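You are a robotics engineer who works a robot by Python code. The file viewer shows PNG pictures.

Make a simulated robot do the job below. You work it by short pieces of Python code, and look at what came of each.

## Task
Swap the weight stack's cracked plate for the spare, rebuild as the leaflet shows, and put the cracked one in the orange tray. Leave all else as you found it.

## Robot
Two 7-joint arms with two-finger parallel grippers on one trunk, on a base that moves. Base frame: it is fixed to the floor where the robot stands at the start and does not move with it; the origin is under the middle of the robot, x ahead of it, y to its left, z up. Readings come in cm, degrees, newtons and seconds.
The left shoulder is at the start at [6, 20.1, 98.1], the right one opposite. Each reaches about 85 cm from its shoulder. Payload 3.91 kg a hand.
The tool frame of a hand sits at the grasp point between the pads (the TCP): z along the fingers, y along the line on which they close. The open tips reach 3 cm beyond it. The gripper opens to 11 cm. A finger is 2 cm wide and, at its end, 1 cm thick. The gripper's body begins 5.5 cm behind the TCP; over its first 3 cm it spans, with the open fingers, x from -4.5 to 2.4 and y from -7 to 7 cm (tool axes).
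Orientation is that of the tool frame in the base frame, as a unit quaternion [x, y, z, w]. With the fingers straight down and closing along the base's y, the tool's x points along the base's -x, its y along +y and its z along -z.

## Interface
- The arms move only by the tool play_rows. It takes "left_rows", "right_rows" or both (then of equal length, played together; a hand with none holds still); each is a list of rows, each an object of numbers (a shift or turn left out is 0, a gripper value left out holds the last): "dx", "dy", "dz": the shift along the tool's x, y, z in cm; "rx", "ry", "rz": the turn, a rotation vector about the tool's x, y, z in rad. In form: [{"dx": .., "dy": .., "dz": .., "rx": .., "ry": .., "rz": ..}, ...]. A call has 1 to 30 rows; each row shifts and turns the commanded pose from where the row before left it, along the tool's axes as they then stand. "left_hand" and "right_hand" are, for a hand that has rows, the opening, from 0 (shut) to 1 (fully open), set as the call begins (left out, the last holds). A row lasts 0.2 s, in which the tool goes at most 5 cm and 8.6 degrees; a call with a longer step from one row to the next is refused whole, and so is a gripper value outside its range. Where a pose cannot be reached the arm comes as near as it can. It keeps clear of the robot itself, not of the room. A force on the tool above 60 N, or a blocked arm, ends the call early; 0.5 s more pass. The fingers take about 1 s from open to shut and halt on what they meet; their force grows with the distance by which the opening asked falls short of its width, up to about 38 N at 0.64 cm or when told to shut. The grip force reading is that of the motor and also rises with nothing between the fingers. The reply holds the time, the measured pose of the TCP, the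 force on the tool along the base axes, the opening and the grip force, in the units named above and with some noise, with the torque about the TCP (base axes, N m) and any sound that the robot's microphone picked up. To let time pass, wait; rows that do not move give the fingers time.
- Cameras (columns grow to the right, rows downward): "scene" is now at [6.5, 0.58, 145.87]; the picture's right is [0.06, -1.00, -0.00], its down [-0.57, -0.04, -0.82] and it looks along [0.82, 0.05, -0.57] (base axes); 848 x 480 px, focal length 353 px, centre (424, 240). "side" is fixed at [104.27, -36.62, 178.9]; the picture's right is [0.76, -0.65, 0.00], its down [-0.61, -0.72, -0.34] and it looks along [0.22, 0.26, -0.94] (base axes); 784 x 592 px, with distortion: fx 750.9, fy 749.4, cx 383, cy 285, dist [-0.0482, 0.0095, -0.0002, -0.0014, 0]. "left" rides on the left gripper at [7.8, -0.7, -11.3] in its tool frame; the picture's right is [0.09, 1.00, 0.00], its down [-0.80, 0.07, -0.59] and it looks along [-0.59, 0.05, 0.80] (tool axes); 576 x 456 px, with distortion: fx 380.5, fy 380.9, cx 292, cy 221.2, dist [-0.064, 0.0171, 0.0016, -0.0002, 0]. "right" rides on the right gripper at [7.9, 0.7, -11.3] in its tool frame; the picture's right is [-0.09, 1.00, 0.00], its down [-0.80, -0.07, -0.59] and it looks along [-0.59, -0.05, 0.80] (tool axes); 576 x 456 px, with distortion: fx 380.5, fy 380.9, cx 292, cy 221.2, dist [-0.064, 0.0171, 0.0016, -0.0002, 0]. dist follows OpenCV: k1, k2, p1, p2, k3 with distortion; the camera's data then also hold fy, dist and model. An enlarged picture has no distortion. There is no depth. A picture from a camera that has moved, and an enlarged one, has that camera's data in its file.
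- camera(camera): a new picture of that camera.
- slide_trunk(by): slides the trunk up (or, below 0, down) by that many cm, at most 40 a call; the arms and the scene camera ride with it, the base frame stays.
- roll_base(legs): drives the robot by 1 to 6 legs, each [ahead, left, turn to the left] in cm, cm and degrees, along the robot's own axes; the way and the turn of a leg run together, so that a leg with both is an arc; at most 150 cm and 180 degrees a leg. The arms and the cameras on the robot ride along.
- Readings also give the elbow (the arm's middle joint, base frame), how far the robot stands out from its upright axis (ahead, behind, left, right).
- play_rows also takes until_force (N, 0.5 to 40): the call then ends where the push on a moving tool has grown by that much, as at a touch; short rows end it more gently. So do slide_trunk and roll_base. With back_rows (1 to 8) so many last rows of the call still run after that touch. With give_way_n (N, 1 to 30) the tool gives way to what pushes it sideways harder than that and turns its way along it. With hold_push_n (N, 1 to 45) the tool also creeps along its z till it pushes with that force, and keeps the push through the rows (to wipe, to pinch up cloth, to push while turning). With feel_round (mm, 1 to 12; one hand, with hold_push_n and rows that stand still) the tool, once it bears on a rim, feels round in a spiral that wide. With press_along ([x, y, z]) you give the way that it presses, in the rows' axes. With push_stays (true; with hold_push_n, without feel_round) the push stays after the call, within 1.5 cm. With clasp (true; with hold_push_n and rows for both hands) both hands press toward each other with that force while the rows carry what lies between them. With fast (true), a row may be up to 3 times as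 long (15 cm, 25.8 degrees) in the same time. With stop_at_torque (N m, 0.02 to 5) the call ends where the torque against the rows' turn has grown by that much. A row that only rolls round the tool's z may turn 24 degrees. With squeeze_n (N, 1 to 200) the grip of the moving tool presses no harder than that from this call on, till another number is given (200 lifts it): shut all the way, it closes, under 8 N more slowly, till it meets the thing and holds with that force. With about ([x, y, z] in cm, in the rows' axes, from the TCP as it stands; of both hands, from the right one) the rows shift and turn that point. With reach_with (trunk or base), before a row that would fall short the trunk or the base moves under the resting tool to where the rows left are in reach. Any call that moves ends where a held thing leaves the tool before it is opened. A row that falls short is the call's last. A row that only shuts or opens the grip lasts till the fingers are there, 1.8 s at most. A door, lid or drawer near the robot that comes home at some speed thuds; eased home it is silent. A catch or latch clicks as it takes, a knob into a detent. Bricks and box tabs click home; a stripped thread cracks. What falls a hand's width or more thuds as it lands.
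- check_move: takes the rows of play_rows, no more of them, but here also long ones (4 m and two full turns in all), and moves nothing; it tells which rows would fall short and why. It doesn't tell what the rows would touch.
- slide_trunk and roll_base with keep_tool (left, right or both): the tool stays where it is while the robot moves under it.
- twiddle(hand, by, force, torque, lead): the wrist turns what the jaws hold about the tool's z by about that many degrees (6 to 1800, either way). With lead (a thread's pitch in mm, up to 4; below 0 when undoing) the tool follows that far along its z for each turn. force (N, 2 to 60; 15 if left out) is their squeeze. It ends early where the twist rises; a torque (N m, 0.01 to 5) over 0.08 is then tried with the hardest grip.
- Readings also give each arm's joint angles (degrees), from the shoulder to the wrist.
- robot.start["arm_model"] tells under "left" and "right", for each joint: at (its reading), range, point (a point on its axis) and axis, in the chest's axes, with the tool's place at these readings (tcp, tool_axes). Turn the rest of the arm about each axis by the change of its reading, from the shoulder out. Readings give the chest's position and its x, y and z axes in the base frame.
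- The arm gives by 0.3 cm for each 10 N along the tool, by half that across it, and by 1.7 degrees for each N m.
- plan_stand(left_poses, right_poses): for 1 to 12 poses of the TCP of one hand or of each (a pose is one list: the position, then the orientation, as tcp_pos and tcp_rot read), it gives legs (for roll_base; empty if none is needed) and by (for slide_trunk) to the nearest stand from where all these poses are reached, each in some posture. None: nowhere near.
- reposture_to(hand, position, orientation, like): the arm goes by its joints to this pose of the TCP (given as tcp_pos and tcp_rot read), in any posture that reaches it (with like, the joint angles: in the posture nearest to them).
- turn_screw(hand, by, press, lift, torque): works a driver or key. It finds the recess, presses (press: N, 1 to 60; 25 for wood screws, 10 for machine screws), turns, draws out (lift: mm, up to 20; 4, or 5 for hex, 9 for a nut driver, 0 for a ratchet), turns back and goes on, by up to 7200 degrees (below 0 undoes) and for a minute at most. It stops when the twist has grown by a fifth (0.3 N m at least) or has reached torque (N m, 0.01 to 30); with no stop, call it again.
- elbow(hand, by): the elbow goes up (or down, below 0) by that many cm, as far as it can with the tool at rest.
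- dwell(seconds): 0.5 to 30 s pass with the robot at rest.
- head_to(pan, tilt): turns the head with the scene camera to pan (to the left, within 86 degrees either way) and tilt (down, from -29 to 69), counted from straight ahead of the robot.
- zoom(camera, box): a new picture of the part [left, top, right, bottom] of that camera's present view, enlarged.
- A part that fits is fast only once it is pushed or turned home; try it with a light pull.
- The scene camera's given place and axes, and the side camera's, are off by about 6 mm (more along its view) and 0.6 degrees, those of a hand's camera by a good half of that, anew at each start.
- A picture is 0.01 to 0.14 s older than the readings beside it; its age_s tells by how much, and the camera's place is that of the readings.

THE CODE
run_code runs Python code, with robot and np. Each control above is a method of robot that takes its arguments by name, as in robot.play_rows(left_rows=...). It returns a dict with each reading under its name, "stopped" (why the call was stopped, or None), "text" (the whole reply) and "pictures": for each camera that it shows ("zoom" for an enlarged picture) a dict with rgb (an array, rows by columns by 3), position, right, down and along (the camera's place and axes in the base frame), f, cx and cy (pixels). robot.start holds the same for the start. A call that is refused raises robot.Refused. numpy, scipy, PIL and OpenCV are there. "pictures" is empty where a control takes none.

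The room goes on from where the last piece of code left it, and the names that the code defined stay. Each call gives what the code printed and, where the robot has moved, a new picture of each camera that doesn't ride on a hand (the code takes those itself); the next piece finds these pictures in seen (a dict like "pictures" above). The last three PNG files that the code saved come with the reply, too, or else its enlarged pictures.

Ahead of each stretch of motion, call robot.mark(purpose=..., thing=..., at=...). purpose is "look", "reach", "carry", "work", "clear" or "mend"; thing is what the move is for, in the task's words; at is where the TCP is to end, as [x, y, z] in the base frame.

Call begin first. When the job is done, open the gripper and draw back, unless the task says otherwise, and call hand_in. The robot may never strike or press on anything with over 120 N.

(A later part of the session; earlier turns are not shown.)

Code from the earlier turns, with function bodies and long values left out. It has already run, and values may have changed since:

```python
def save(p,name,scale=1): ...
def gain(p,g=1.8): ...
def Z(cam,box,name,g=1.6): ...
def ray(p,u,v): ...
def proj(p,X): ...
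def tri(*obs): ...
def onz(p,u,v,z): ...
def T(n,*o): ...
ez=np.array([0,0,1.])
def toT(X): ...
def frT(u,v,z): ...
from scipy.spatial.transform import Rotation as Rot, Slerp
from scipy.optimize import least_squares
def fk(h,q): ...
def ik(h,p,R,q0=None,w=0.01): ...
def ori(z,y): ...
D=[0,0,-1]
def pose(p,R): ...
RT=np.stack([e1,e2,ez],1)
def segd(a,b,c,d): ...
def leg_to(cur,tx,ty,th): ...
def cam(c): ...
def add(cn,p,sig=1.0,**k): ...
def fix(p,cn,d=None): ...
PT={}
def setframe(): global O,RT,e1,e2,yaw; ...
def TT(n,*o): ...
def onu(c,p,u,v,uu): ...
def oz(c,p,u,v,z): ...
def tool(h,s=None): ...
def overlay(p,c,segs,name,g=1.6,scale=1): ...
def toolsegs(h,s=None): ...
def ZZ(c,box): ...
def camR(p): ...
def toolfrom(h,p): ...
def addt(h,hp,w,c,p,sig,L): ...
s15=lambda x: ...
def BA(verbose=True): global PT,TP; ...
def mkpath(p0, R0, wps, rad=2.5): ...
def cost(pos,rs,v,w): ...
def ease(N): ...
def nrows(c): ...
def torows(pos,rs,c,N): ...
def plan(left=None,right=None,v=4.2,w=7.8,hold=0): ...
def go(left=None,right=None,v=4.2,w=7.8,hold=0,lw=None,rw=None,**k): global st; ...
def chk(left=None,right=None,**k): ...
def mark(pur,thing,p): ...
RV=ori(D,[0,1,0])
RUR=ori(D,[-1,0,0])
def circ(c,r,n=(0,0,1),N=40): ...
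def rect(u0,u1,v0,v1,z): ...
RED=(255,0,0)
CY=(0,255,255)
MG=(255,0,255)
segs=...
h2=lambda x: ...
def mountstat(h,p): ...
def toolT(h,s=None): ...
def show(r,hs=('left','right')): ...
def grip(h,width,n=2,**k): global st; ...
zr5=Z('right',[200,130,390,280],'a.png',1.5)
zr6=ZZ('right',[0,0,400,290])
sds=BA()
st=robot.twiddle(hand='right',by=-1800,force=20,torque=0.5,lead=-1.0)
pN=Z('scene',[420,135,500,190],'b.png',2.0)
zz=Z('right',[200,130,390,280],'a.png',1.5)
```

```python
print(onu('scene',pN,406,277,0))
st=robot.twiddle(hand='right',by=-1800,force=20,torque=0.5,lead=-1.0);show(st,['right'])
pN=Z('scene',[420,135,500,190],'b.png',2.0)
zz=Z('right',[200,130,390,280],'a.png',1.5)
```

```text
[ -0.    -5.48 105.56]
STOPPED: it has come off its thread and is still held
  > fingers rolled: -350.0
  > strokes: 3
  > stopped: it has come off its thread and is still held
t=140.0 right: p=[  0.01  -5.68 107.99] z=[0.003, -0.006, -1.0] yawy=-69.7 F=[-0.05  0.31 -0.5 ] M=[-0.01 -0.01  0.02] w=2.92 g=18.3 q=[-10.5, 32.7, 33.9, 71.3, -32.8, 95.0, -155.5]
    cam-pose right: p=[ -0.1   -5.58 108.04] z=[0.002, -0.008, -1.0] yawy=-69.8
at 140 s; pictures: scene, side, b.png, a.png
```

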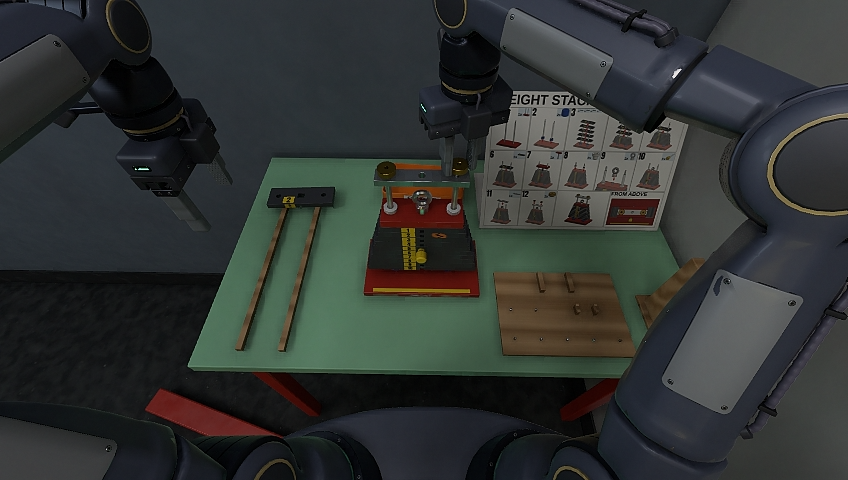

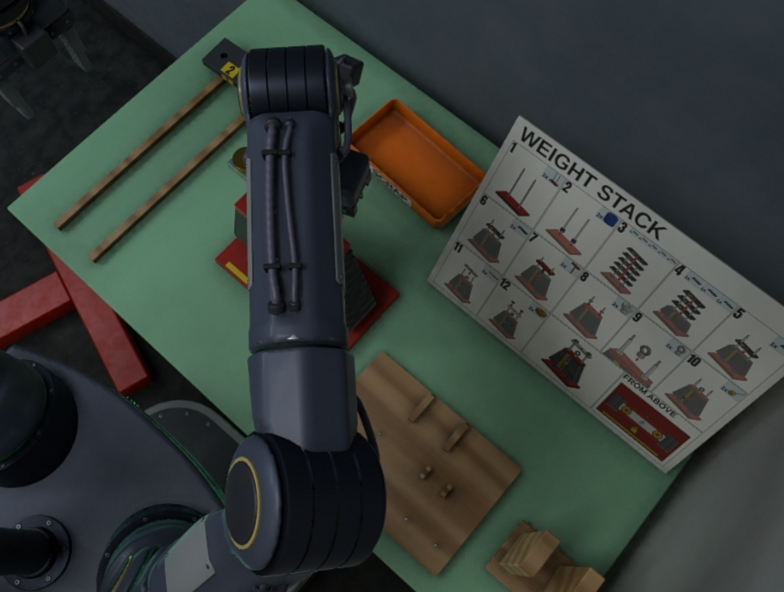

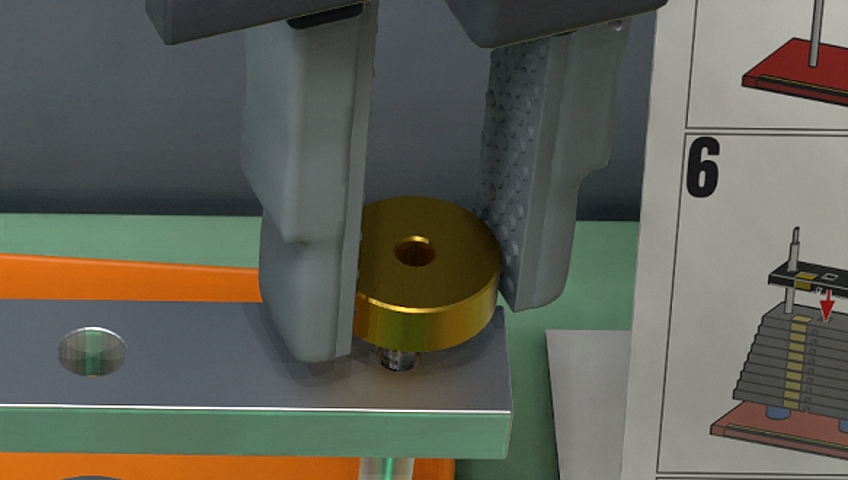

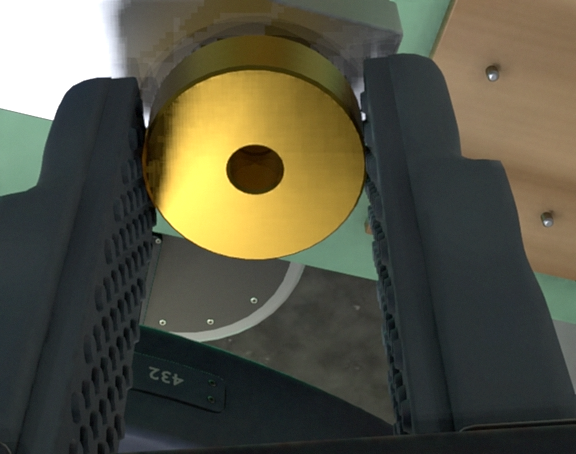

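```python
NUT_A=np.array([-8,-20.5]);NUT_B=np.array([-14,-20.5])
Rn=toolT('right')[1]
def yawR(deg): a=np.radians(deg);return ori(D,[np.cos(a),np.sin(a),0])
wr=[((-0.1,-5.6,110.8),yawR(-75),1.5),((-6,-18,108),yawR(-125),6),((*NUT_A,90),yawR(-175),5),((*NUT_A,81.0),RUR)]
chk(right=wr)
mark('carry','right thumb nut',(*NUT_A,80.0))
go(right=wr)
def touch(h,dist,f=3,step=0.25,**k):
    global st
    n=int(np.ceil(dist/step));st=robot.play_rows(**{h+'_rows':[dict(dz=dist/n)]*n},until_force=f,**k);show(st,[h]);return st
touch('right',1.5,3)
zz=Z('right',[150,60,450,280],'a.png',1.5)
```

```text
19 rows: every row is in reach
STOPPED: stopped in row 8 (right hand): the held thing left the tool; the commanded pose is now the measured one
  > right joints allow a turn about the tool's z of: [320.0, -40.0]
  > stopped in row 8 (right hand): the held thing left the tool; the commanded pose is now the measured one
t=141.8 right: p=[ -3.17 -12.2  109.41] z=[-0.0, -0.002, -1.0] yawy=-101.8 F=[ 0.27 -0.24  1.  ] M=[0.05 0.04 0.07] w=0.02 g=4.1 q=[-5.7, 20.2, 28.6, 80.5, -26.1, 93.1, -131.8]
    cam-pose right: p=[ -3.32 -12.07 109.61] z=[-0.001, -0.0, -1.0] yawy=-101.9
  > right joints allow a turn about the tool's z of: [320.0, -40.0]
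t=143.4 right: p=[ -3.09 -12.34 107.93] z=[-0.0, -0.002, -1.0] yawy=-101.8 F=[ 0.26  0.37 -0.2 ] M=[ 0.01 -0.   -0.04] w=0.02 g=3.3 q=[-5.0, 20.3, 28.3, 83.0, -26.3, 90.4, -131.7]
    cam-pose right: p=[ -3.19 -12.24 108.05] z=[0.0, 0.0, -1.0] yawy=-101.8
at 143 s; pictures: scene, side, a.png
```

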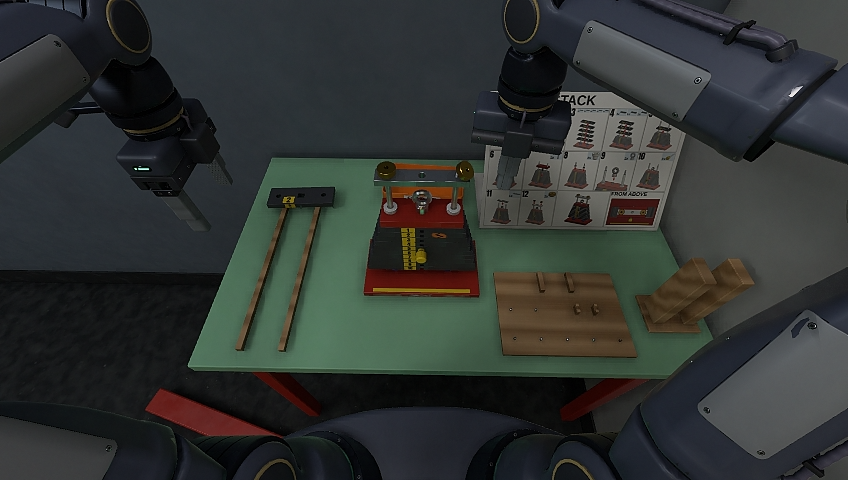

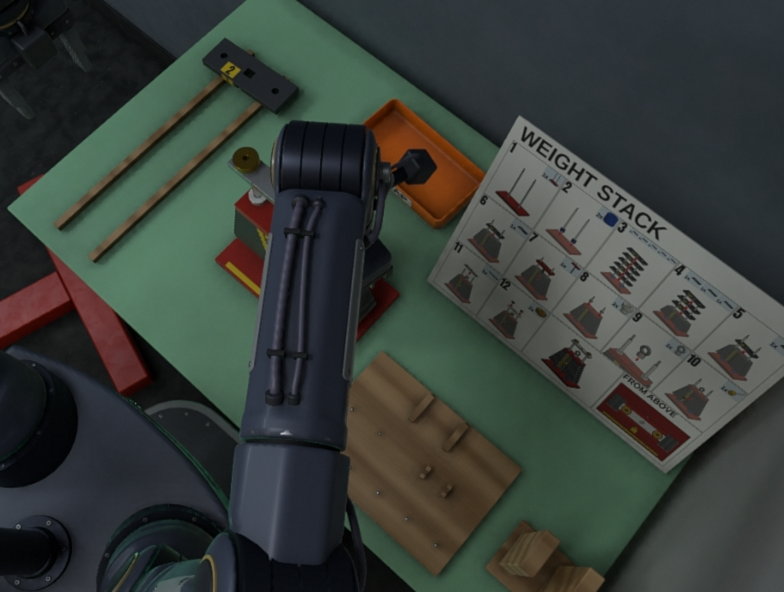

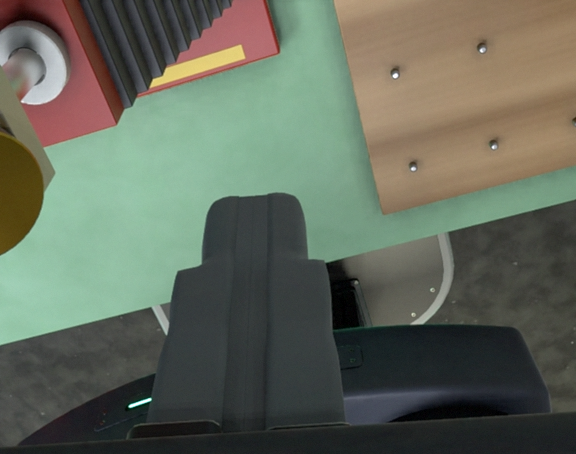

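```python
pN=Z('scene',[420,135,500,190],'b.png',2.0)
hr2=cam('right');save(gain(hr2,1.3),'a.png',1.5)
zz2=Z('right',[60,90,240,230],'c.png',1.5)
```

```text
at 143 s; pictures: b.png, a.png, c.png
```

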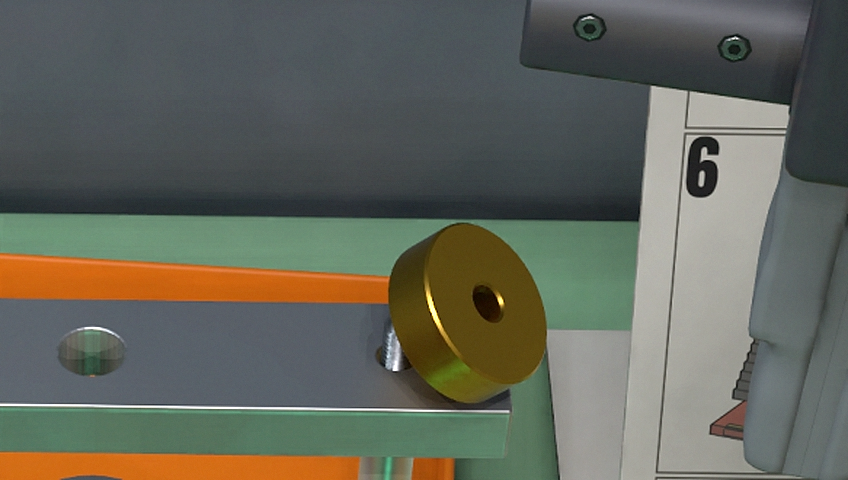

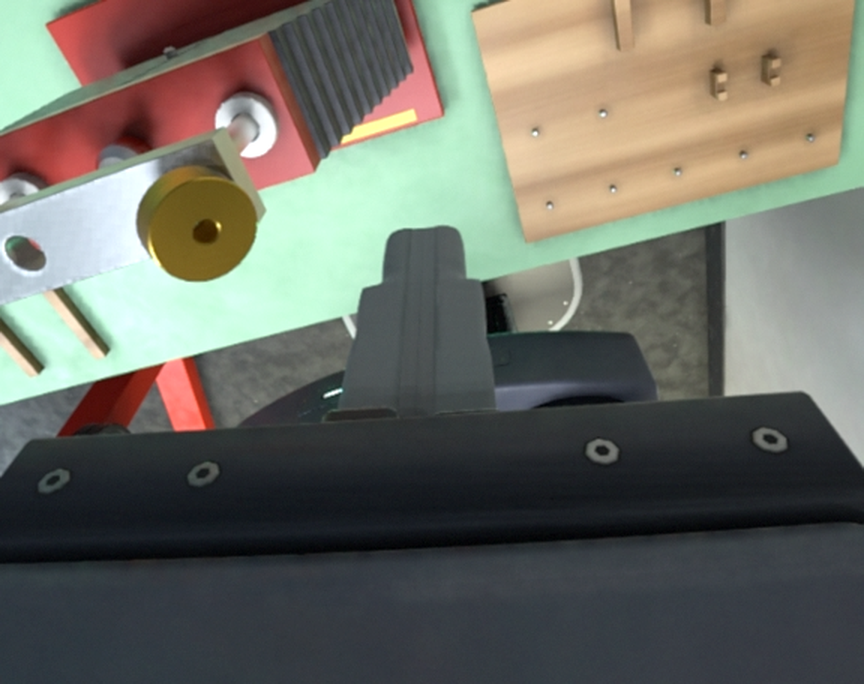

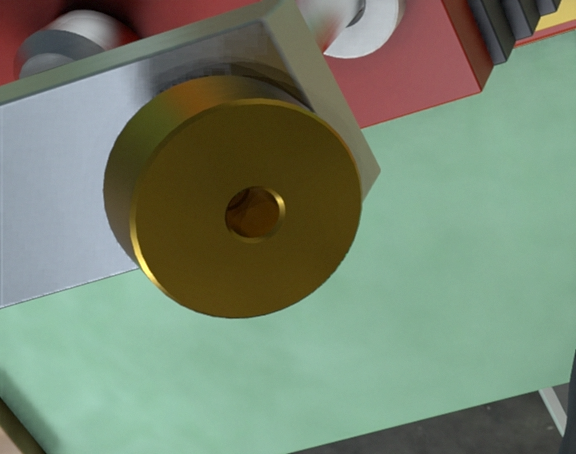

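```python
c0,e=tri((fix(pN,'scene'),489,303),(fix(zz2,'right'),255,213));c0=toT(c0);print(c0,e)
def nrm(a,b): n=np.array([a,b,1.]);return n/np.linalg.norm(n)
E=[('scene',pN,[(425,280),(437,238),(465,224),(505,243),(535,285),(546,335),(535,370),(505,385),(470,370),(438,325)]),('right',zz2,[(131,220),(150,150),(200,110),(260,99),(320,117),(358,175),(355,235),(310,295),(245,318),(180,303),(145,270)])]
def f(x):
    n=nrm(x[3],x[4]);out=list((x[:3]-c0)*3)
    for c,p,pts in E:
        for u,v in pts:
            o,d=ray(fix(p,c),u,v);o=toT(o);d=RT.T@d;X=o+d*((x[:3]-o)@n)/(d@n);out.append(np.linalg.norm(X-x[:3])-1.48)
    return out
s=least_squares(f,np.r_[c0,0,-1]);cN=s.x[:3];nN=nrm(*s.x[3:]);print(cN,nN,np.degrees(np.arccos(nN[2])),np.abs(s.fun).max())
sg=[(circ(cN,1.5,nN),RED),(circ(cN-nN,1.5,nN),CY),(circ(cN-1.5*nN,.8,nN),MG),(circ((0,-5.5,104.65),.3),(0,255,0)),(rect(-1.35,1.35,-7.5,7.5,103.7),CY)]
overlay(pN,'scene',sg,'a.png',2);overlay(zz2,'right',sg,'b.png',1.5,1.5)
print('hub mouth',cN-1.5*nN)
```

```text
[ -0.46  -6.92 105.41] [0.04, 0.04]
[ -0.45  -6.9  105.4 ] [-0.24 -0.62  0.75] 41.34584065201073 0.09157447471907565
hub mouth [ -0.1   -5.97 104.28]
at 143 s; pictures: a.png, b.png
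```

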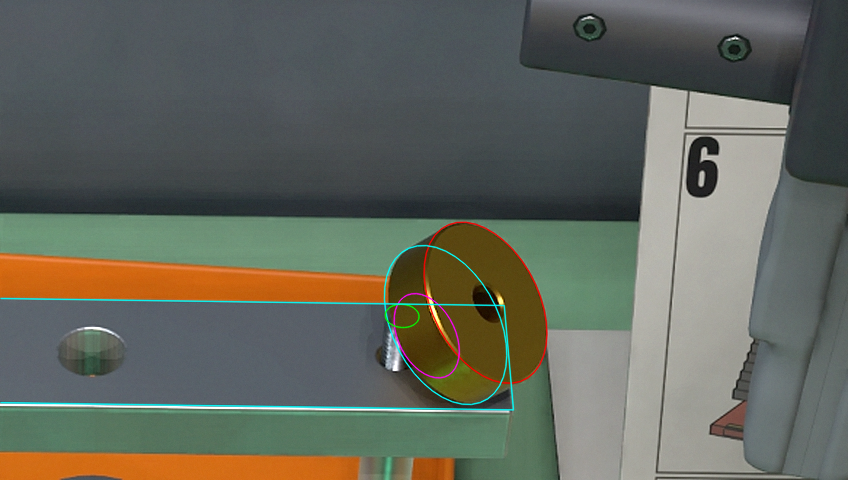

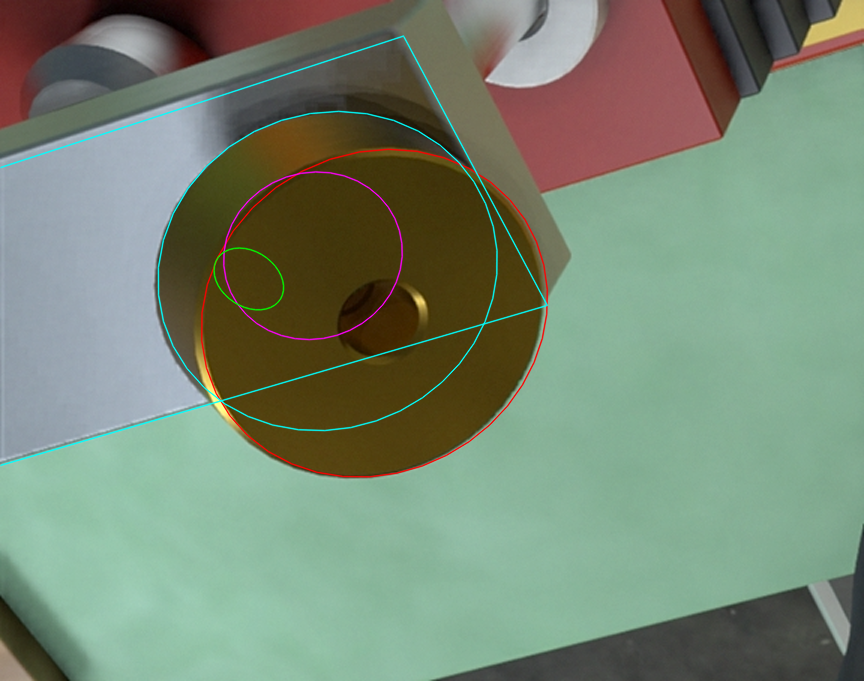

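```python
yN=np.cross(nN,ez);RN=ori(-nN,yN);gN=cN+1.95*nN
wr=[(gN+4.0*nN+[0,0,0],RN)]
wr=[((-3,-12.3,110.5),Slerp([0,1],Rot.from_matrix([toolT('right')[1],RN]))(0.45).as_matrix(),3),(gN+3.5*nN,RN)]
chk(right=wr)
mark('mend','right thumb nut',gN)
go(right=wr,rw=4.6)
def toolline(h,z0=-1,z1=10):
    p,R=toolfrom(h,cam(h));return [([p+R[:,2]*z0,p+R[:,2]*z1],(0,255,0))]
zz=ZZ('right',[200,90,390,240]);overlay(zz,'right',sg+toolline('right'),'a.png',1.3,1.5)
p,R=toolT('right');print('nut in tool',R.T@(cN-p),R.T@nN)
```

```text
17 rows: every row is in reach
  > right joints allow a turn about the tool's z of: [240.0, -110.0]
t=147.0 right: p=[ -1.72 -10.34 109.43] z=[0.239, 0.617, -0.75] yawy=158.9 F=[-0.31 -0.05 -0.3 ] M=[-0.   -0.02 -0.03] w=4.63 g=0.0 q=[4.6, 6.9, 17.8, 97.3, 15.0, 57.8, -63.7]
    cam-pose right: p=[ -1.65 -10.29 109.59] z=[0.24, 0.618, -0.749] yawy=158.9
nut in tool [0.08 0.12 5.52] [-0. -0. -1.]
at 147 s; pictures: scene, side, a.png
```

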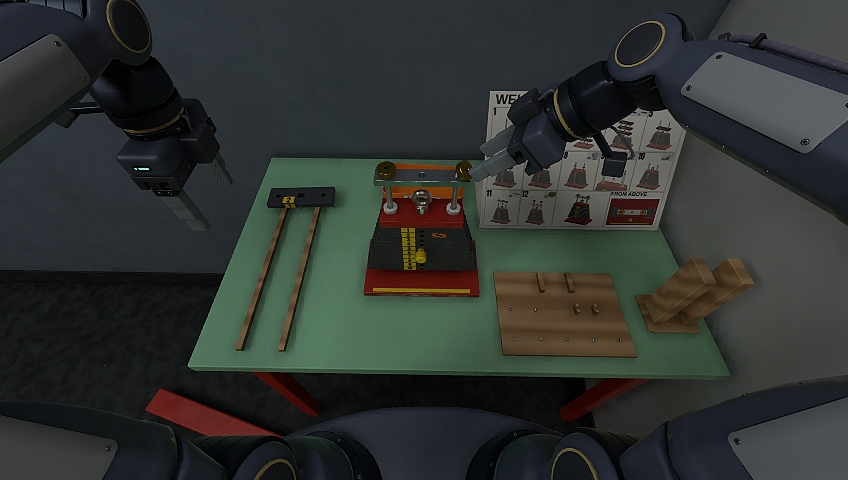

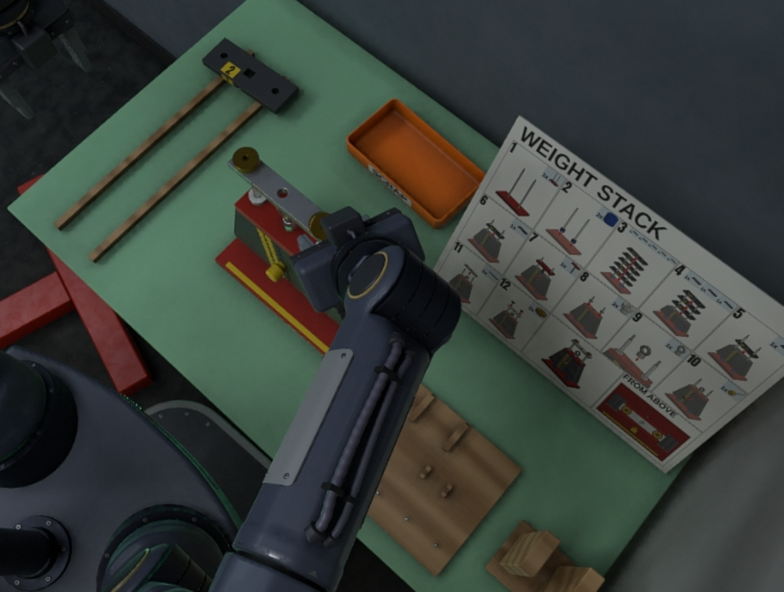

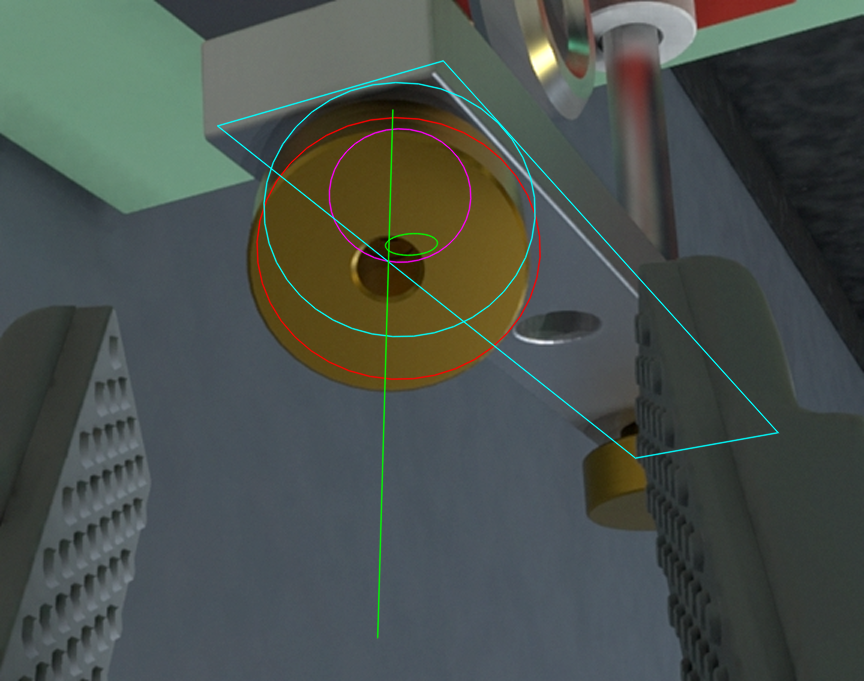

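```python
mark('mend','right thumb nut',gN)
st=robot.play_rows(right_rows=[dict(dz=x) for x in(.6,1.0,1.0,.6,.3)]);show(st,['right'])
if not st['stopped']:
    grip('right',0,n=3,squeeze_n=25)
zz=Z('right',[200,130,390,280],'a.png',1.5)
pN=Z('scene',[420,135,500,190],'b.png',2.0)
```

```text
> right joints allow a turn about the tool's z of: [240.0, -170.0]
t=148.5 right: p=[ -0.86  -8.26 106.71] z=[0.236, 0.617, -0.751] yawy=159.0 F=[ 0.24 -0.44  0.1 ] M=[ 0.   -0.04 -0.05] w=4.63 g=0.1 q=[3.1, 10.6, 18.3, 99.5, 13.8, 51.8, -62.8]
    cam-pose right: p=[ -0.84  -8.13 106.96] z=[0.237, 0.617, -0.75] yawy=159.0
  > right joints allow a turn about the tool's z of: [240.0, -170.0]
t=150.2 right: p=[ -0.86  -8.15 106.86] z=[0.236, 0.617, -0.75] yawy=159.0 F=[-0.9  -1.28  2.6 ] M=[0.05 0.   0.02] w=2.9 g=22.2 q=[3.0, 10.7, 18.3, 99.3, 13.7, 52.1, -62.6]
    cam-pose right: p=[ -0.89  -8.14 106.87] z=[0.236, 0.617, -0.751] yawy=159.0
at 150 s; pictures: scene, side, a.png, b.png
```

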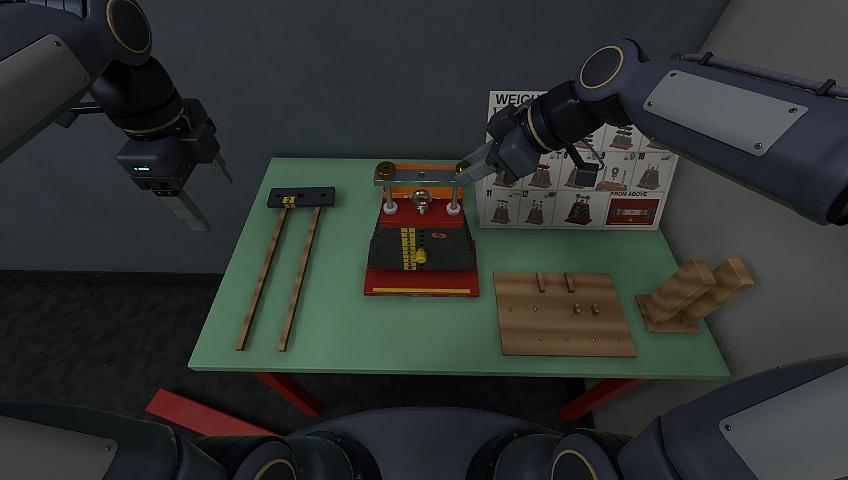

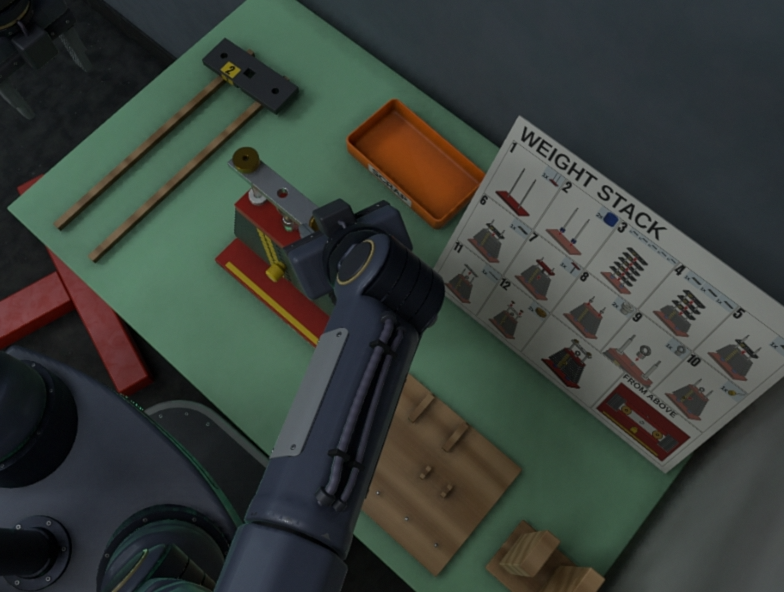

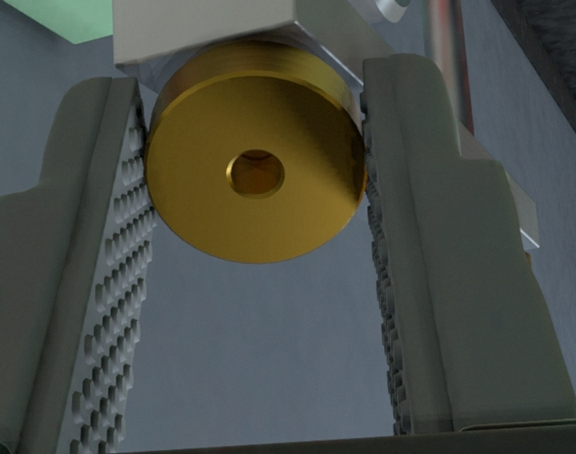

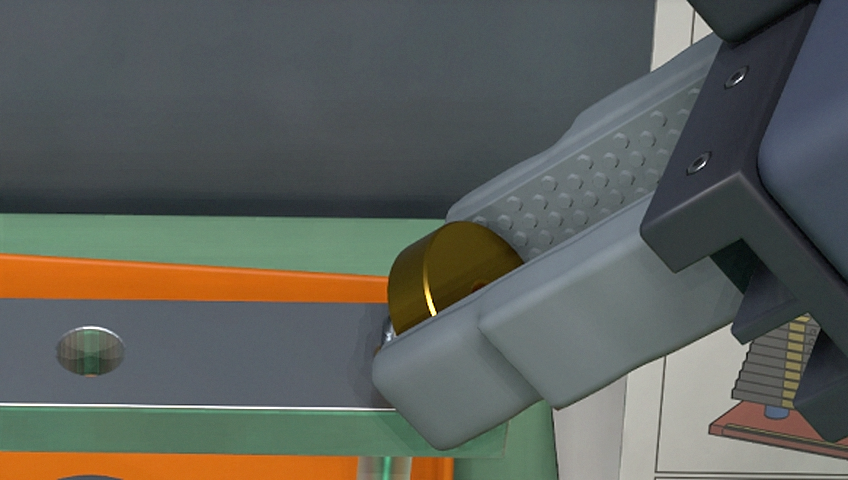

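```python
p,R=toolT('right');dirn=(nN+2*ez);dirn/=np.linalg.norm(dirn)
mark('mend','right thumb nut',p+2.2*dirn)
go(right=[(p+2.2*dirn,R)],v=0.5,until_force=8)
zz=Z('right',[200,130,390,280],'a.png',1.5)
pN=Z('scene',[420,135,500,190],'b.png',2.0)
```

```text
> right joints allow a turn about the tool's z of: [240.0, -110.0]
t=152.1 right: p=[ -1.    -8.49 108.85] z=[0.236, 0.617, -0.75] yawy=159.0 F=[ 0.2  -0.03  0.  ] M=[-0.02 -0.04  0.03] w=2.9 g=21.8 q=[2.6, 9.3, 18.4, 96.7, 13.2, 55.7, -60.9]
    cam-pose right: p=[ -1.14  -8.59 109.  ] z=[0.234, 0.616, -0.752] yawy=159.0
at 152 s; pictures: scene, side, a.png, b.png
```

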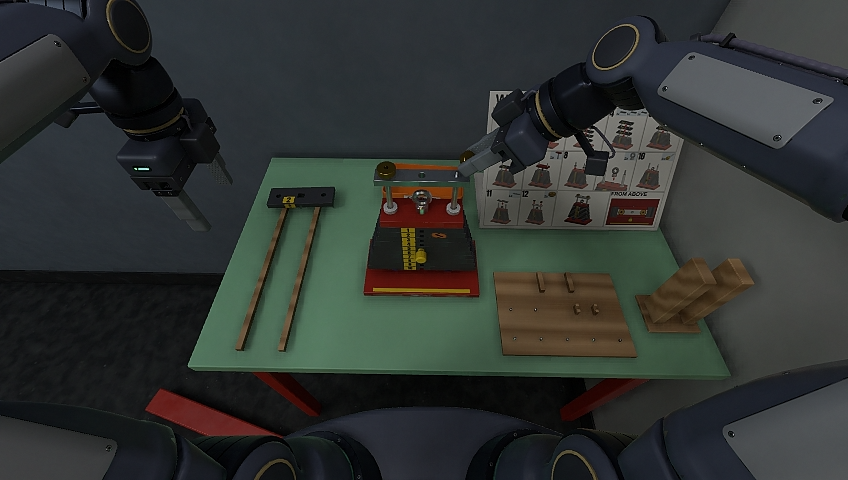

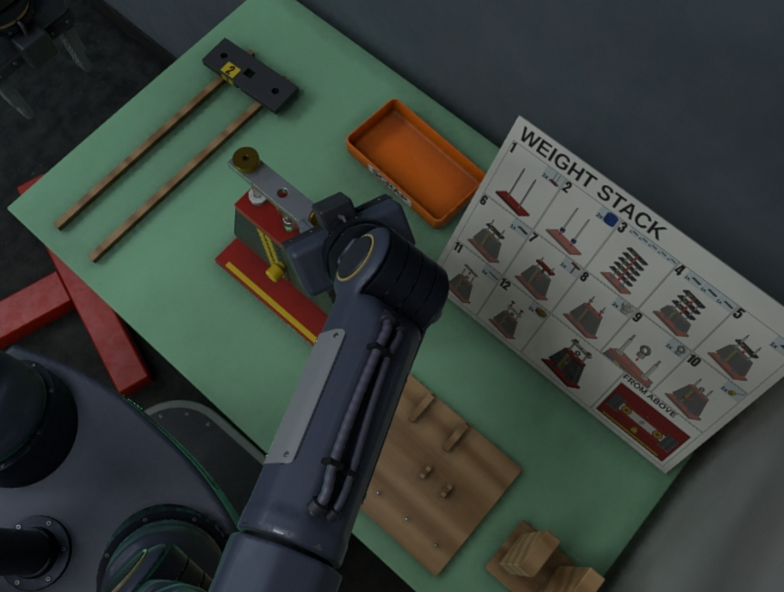

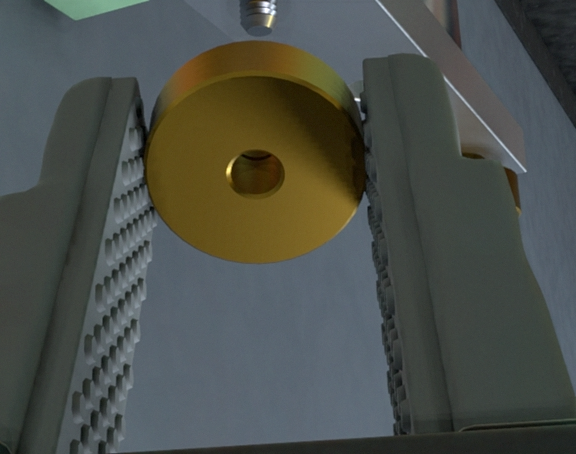

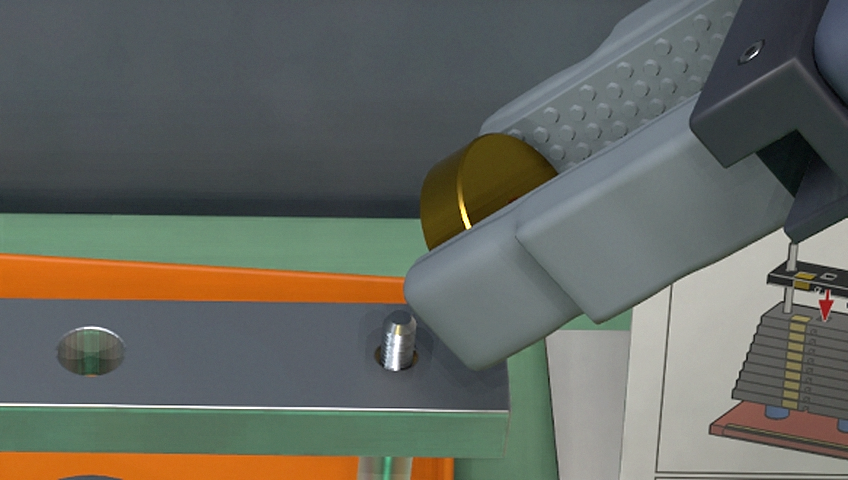

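```python
print(onu('scene',pN,400,317,0))
p,R=toolT('right')
Rm=Slerp([0,1],Rot.from_matrix([R,RUR]))
wr=[((-6,-19,106),Rm(0.45).as_matrix(),6),((*NUT_A,88),RUR,4),((*NUT_A,81.2),RUR)]
chk(right=wr)
mark('carry','right thumb nut',(*NUT_A,80.2))
go(right=wr,v=3.8)
if not st['stopped']: touch('right',1.5,3)
zz=Z('right',[150,60,450,280],'a.png',1.5)
```

```text
[  0.    -5.49 104.6 ]
12 rows: every row is in reach
  > right joints allow a turn about the tool's z of: [320.0, -130.0]
t=155.9 right: p=[ -7.69 -20.38  80.93] z=[0.002, 0.007, -1.0] yawy=179.9 F=[0.13 0.18 0.2 ] M=[-0.04  0.02 -0.02] w=2.9 g=22.0 q=[2.4, 28.4, 5.4, 119.8, -37.2, 38.7, -55.4]
    cam-pose right: p=[ -7.76 -20.28  81.11] z=[0.001, 0.009, -1.0] yawy=179.7
STOPPED: stopped in row 5 (right hand): the force on the tool changed by as much as was asked; the commanded pose now lies on the row's line, as far along as the tool got
  > right joints allow a turn about the tool's z of: [320.0, -140.0]
  > stopped in row 5 (right hand): the force on the tool changed by as much as was asked; the commanded pose now lies on the row's line, as far along as the tool got
t=157.4 right: p=[ -7.77 -20.4   80.09] z=[0.002, 0.007, -1.0] yawy=179.9 F=[ 0.62  0.11 -1.1 ] M=[ 0.01  0.01 -0.02] w=2.9 g=21.8 q=[2.4, 29.5, 4.7, 120.1, -38.1, 37.2, -54.7]
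    cam-pose right: p=[ -7.81 -20.23  80.22] z=[0.002, 0.007, -1.0] yawy=179.9
at 157 s; pictures: scene, side, a.png
```

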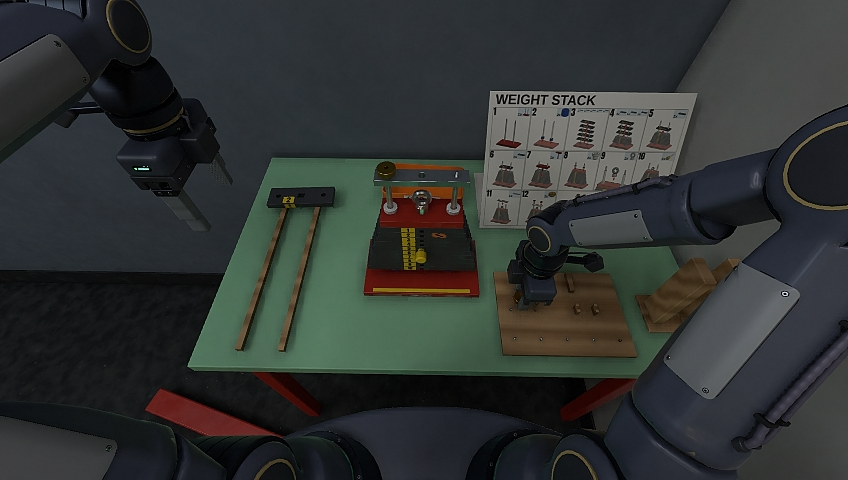

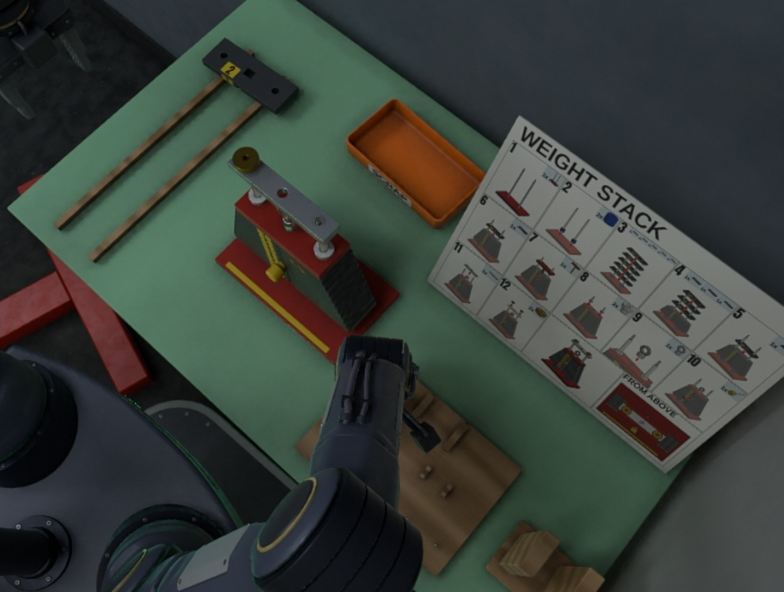

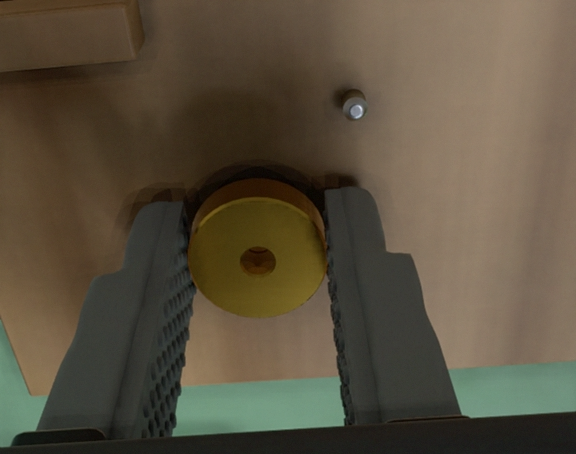

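```python
NA=toolT('right')[0].copy()
mark('clear','right thumb nut',NA)
grip('right',4.5,n=1)
wr=[((NA[0],NA[1],90),RUR,4),((-5,-15,109),yawR(140),7),((0,5.5,113),RV,3),((0,5.5,109.6),RV)]
wr=[((NA[0],NA[1],90),RUR,4),((-6,-14,111),yawR(135),8),((0,5.5,110.2),RV)]
mark('reach','left thumb nut',(0,5.5,106.9))
go(right=wr)
def intool(h,p,u,v,z):
    X=oz(h,p,u,v,z);t,R=toolfrom(h,p);return RT.T@(frT(*X)-t),X
zz=Z('right',[200,90,390,240],'a.png',1.3)
pN=Z('scene',[490,275,560,325],'b.png',2.0)
```

```text
> right joints allow a turn about the tool's z of: [320.0, -140.0]
t=158.2 right: p=[ -7.75 -20.4   80.17] z=[0.002, 0.007, -1.0] yawy=179.9 F=[-0.47 -0.43  0.8 ] M=[-0.03 -0.02 -0.02] w=4.52 g=0.1 q=[2.5, 29.6, 4.7, 119.9, -38.1, 37.3, -54.9]
    cam-pose right: p=[ -7.79 -20.4   80.27] z=[0.001, 0.008, -1.0] yawy=179.9
  > right joints allow a turn about the tool's z of: [140.0, -230.0]
t=162.8 right: p=[ -0.08   5.76 110.09] z=[0.006, -0.004, -1.0] yawy=89.8 F=[ 0.68 -0.2   0.  ] M=[-0.01 -0.02  0.01] w=4.52 g=0.1 q=[-37.4, 42.9, 8.4, 53.1, -20.7, 98.3, 45.3]
    cam-pose right: p=[ -0.14   5.84 110.11] z=[0.006, -0.007, -1.0] yawy=89.8
at 163 s; pictures: scene, side, a.png, b.png
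```

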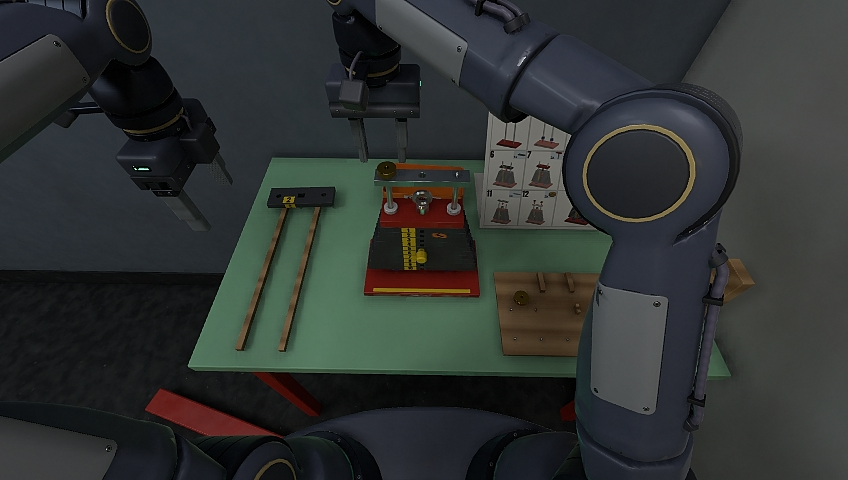

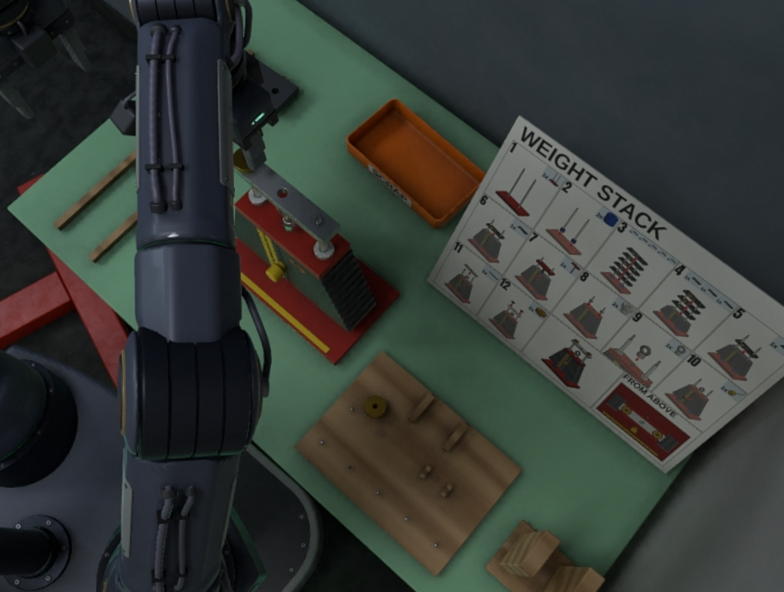

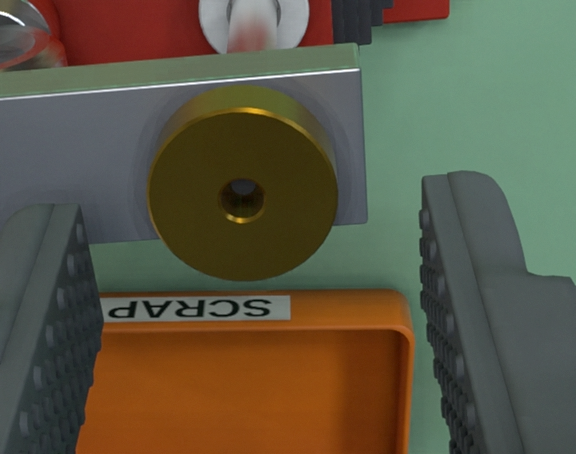

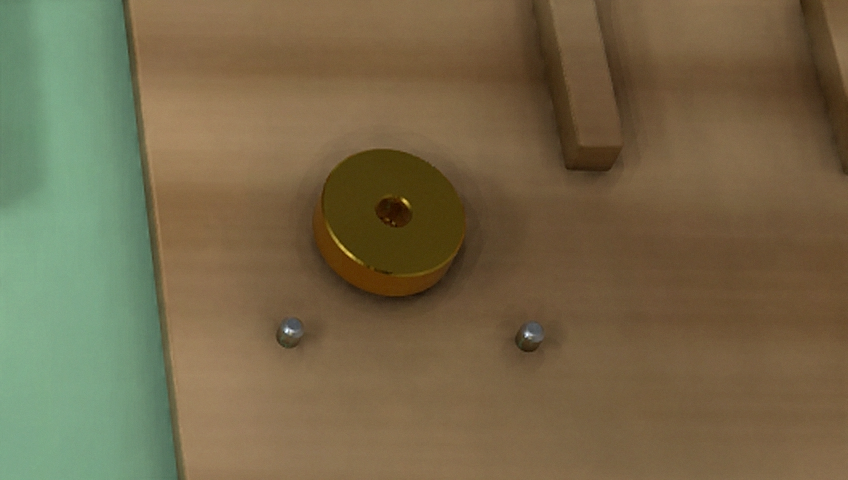

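```python
d,X=intool('right',zz,242,200,105.2);print(d,X)
p,R=toolT('right');tg=np.array([X[0]-0.03,X[1]+0.02,106.85])
mark('reach','left thumb nut',tg)
go(right=[(tg,RV)],v=2.5)
zz=Z('right',[200,130,390,280],'a.png',1.5)
```

```text
[ 0.15 -0.29 -4.91] [  0.01   5.54 105.2 ]
  > right joints allow a turn about the tool's z of: [140.0, -230.0]
t=163.9 right: p=[ -0.02   5.38 106.88] z=[-0.004, 0.002, -1.0] yawy=90.3 F=[-0.01 -0.1  -0.2 ] M=[0.01 0.02 0.  ] w=4.52 g=0.1 q=[-35.5, 42.1, 8.4, 59.9, -20.1, 92.2, 45.2]
    cam-pose right: p=[ -0.01   5.4  106.94] z=[-0.003, 0.003, -1.0] yawy=90.4
at 164 s; pictures: scene, side, a.png
```

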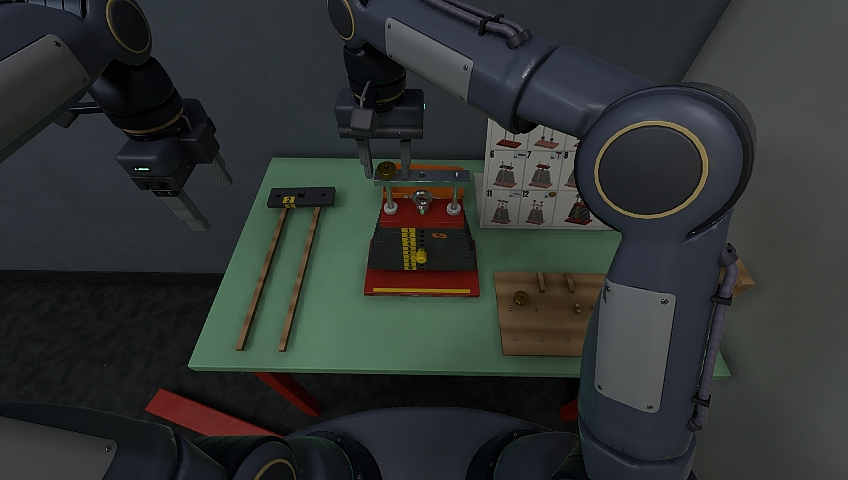

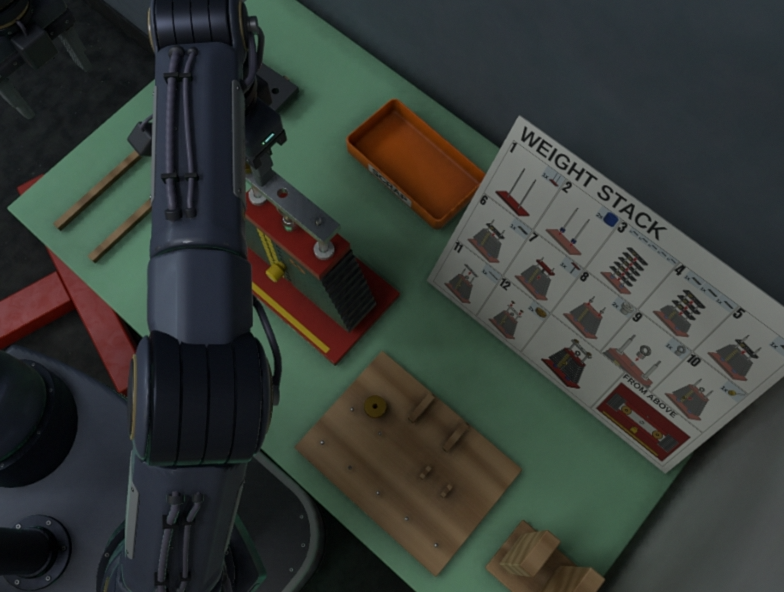

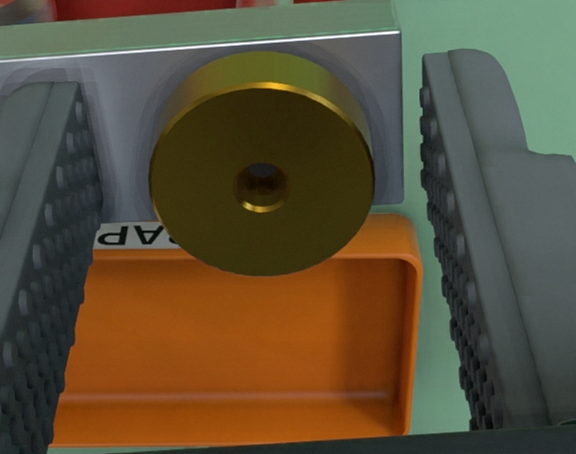

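```python
mark('work','left thumb nut',(0,5.5,107.8))
tot=0
for i in range(3):
    st=robot.twiddle(hand='right',by=-1800,force=20,torque=0.5,lead=-1.0);show(st,['right'])
    if st['stopped']:break
print(st['text'])
pN=Z('scene',[350,135,430,190],'b.png',2.0)
zz=Z('right',[200,130,390,280],'a.png',1.5)
```

```text
> fingers rolled: -930.0
  > strokes: 6
t=225.8 right: p=[  0.07   5.53 107.21] z=[-0.009, -0.016, -1.0] yawy=-59.4 F=[-0.11  0.62  0.5 ] M=[0. 0. 0.] w=4.52 g=0.1 q=[-23.5, 46.5, 35.2, 58.1, -37.2, 99.0, -156.2]
    cam-pose right: p=[ -0.09   5.51 107.11] z=[-0.007, -0.016, -1.0] yawy=-59.4
  > fingers rolled: -900.0
  > strokes: 6
t=297.6 right: p=[  0.03   5.45 107.39] z=[-0.002, -0.019, -1.0] yawy=-59.3 F=[-0.7 -0.6  0. ] M=[ 0.03 -0.02  0.03] w=4.52 g=0.0 q=[-25.1, 45.8, 32.3, 57.7, -35.6, 98.8, -157.2]
    cam-pose right: p=[ -0.09   5.53 107.52] z=[-0.003, -0.021, -1.0] yawy=-59.3
  > fingers rolled: -720.0
  > strokes: 5
t=359.4 right: p=[  0.07   5.51 107.79] z=[0.0, -0.012, -1.0] yawy=-59.4 F=[ 0.15 -0.33 -0.3 ] M=[-0.02 -0.01  0.  ] w=4.51 g=0.1 q=[-25.4, 45.6, 31.8, 57.0, -35.1, 98.9, -157.5]
    cam-pose right: p=[ -0.02   5.44 107.93] z=[0.001, -0.014, -1.0] yawy=-59.4
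time: 359.4
left_tcp_pos: [107.82, 27.63, 108.01]
left_tcp_rot: [0.653, 0.758, -0.002, 0.002]
left_contact_force: [0.4, -0.1, -1.0]
left_mean force: [0.31, 0.2, -0.1]
left_wrist_torque: [0.01, 0.0, 0.01]
left_width: 7.6
left_gripper_force: 0.0
left_joint angles: [-2.5, 4.0, 0.7, 89.5, -20.0, 87.8, -87.1]
left_elbow: [76.6, 24.49, 130.02]
right_tcp_pos: [119.19, 5.5, 107.79]
right_tcp_rot: [0.942, 0.335, -0.001, 0.006]
right_contact_force: [0.2, -0.3, -0.3]
right_mean force: [-0.31, 0.14, -0.3]
right_wrist_torque: [-0.02, -0.01, 0.0]
right_width: 4.51
right_gripper_force: 0.1
right_joint angles: [-25.4, 45.6, 31.8, 57.0, -35.1, 98.9, -157.5]
right_elbow: [104.18, -21.78, 123.96]
trunk travel left (down, up): [-42.5, 16.5]
robot x, y, heading: [73.49, -8.63, 9.7]
stands out: [56.8, 28.7, 39.7, 29.4]
chest position: [73.95, -8.08, 98.07]
chest axes: [[0.985, 0.1724, -0.0018], [-0.1724, 0.985, -0.0008], [0.0016, 0.0011, 1.0]]
head pan, tilt: [-0.1, 53.9]
fingers rolled: -720.0
strokes: 5
at 359 s; pictures: scene, side, b.png, a.png
```

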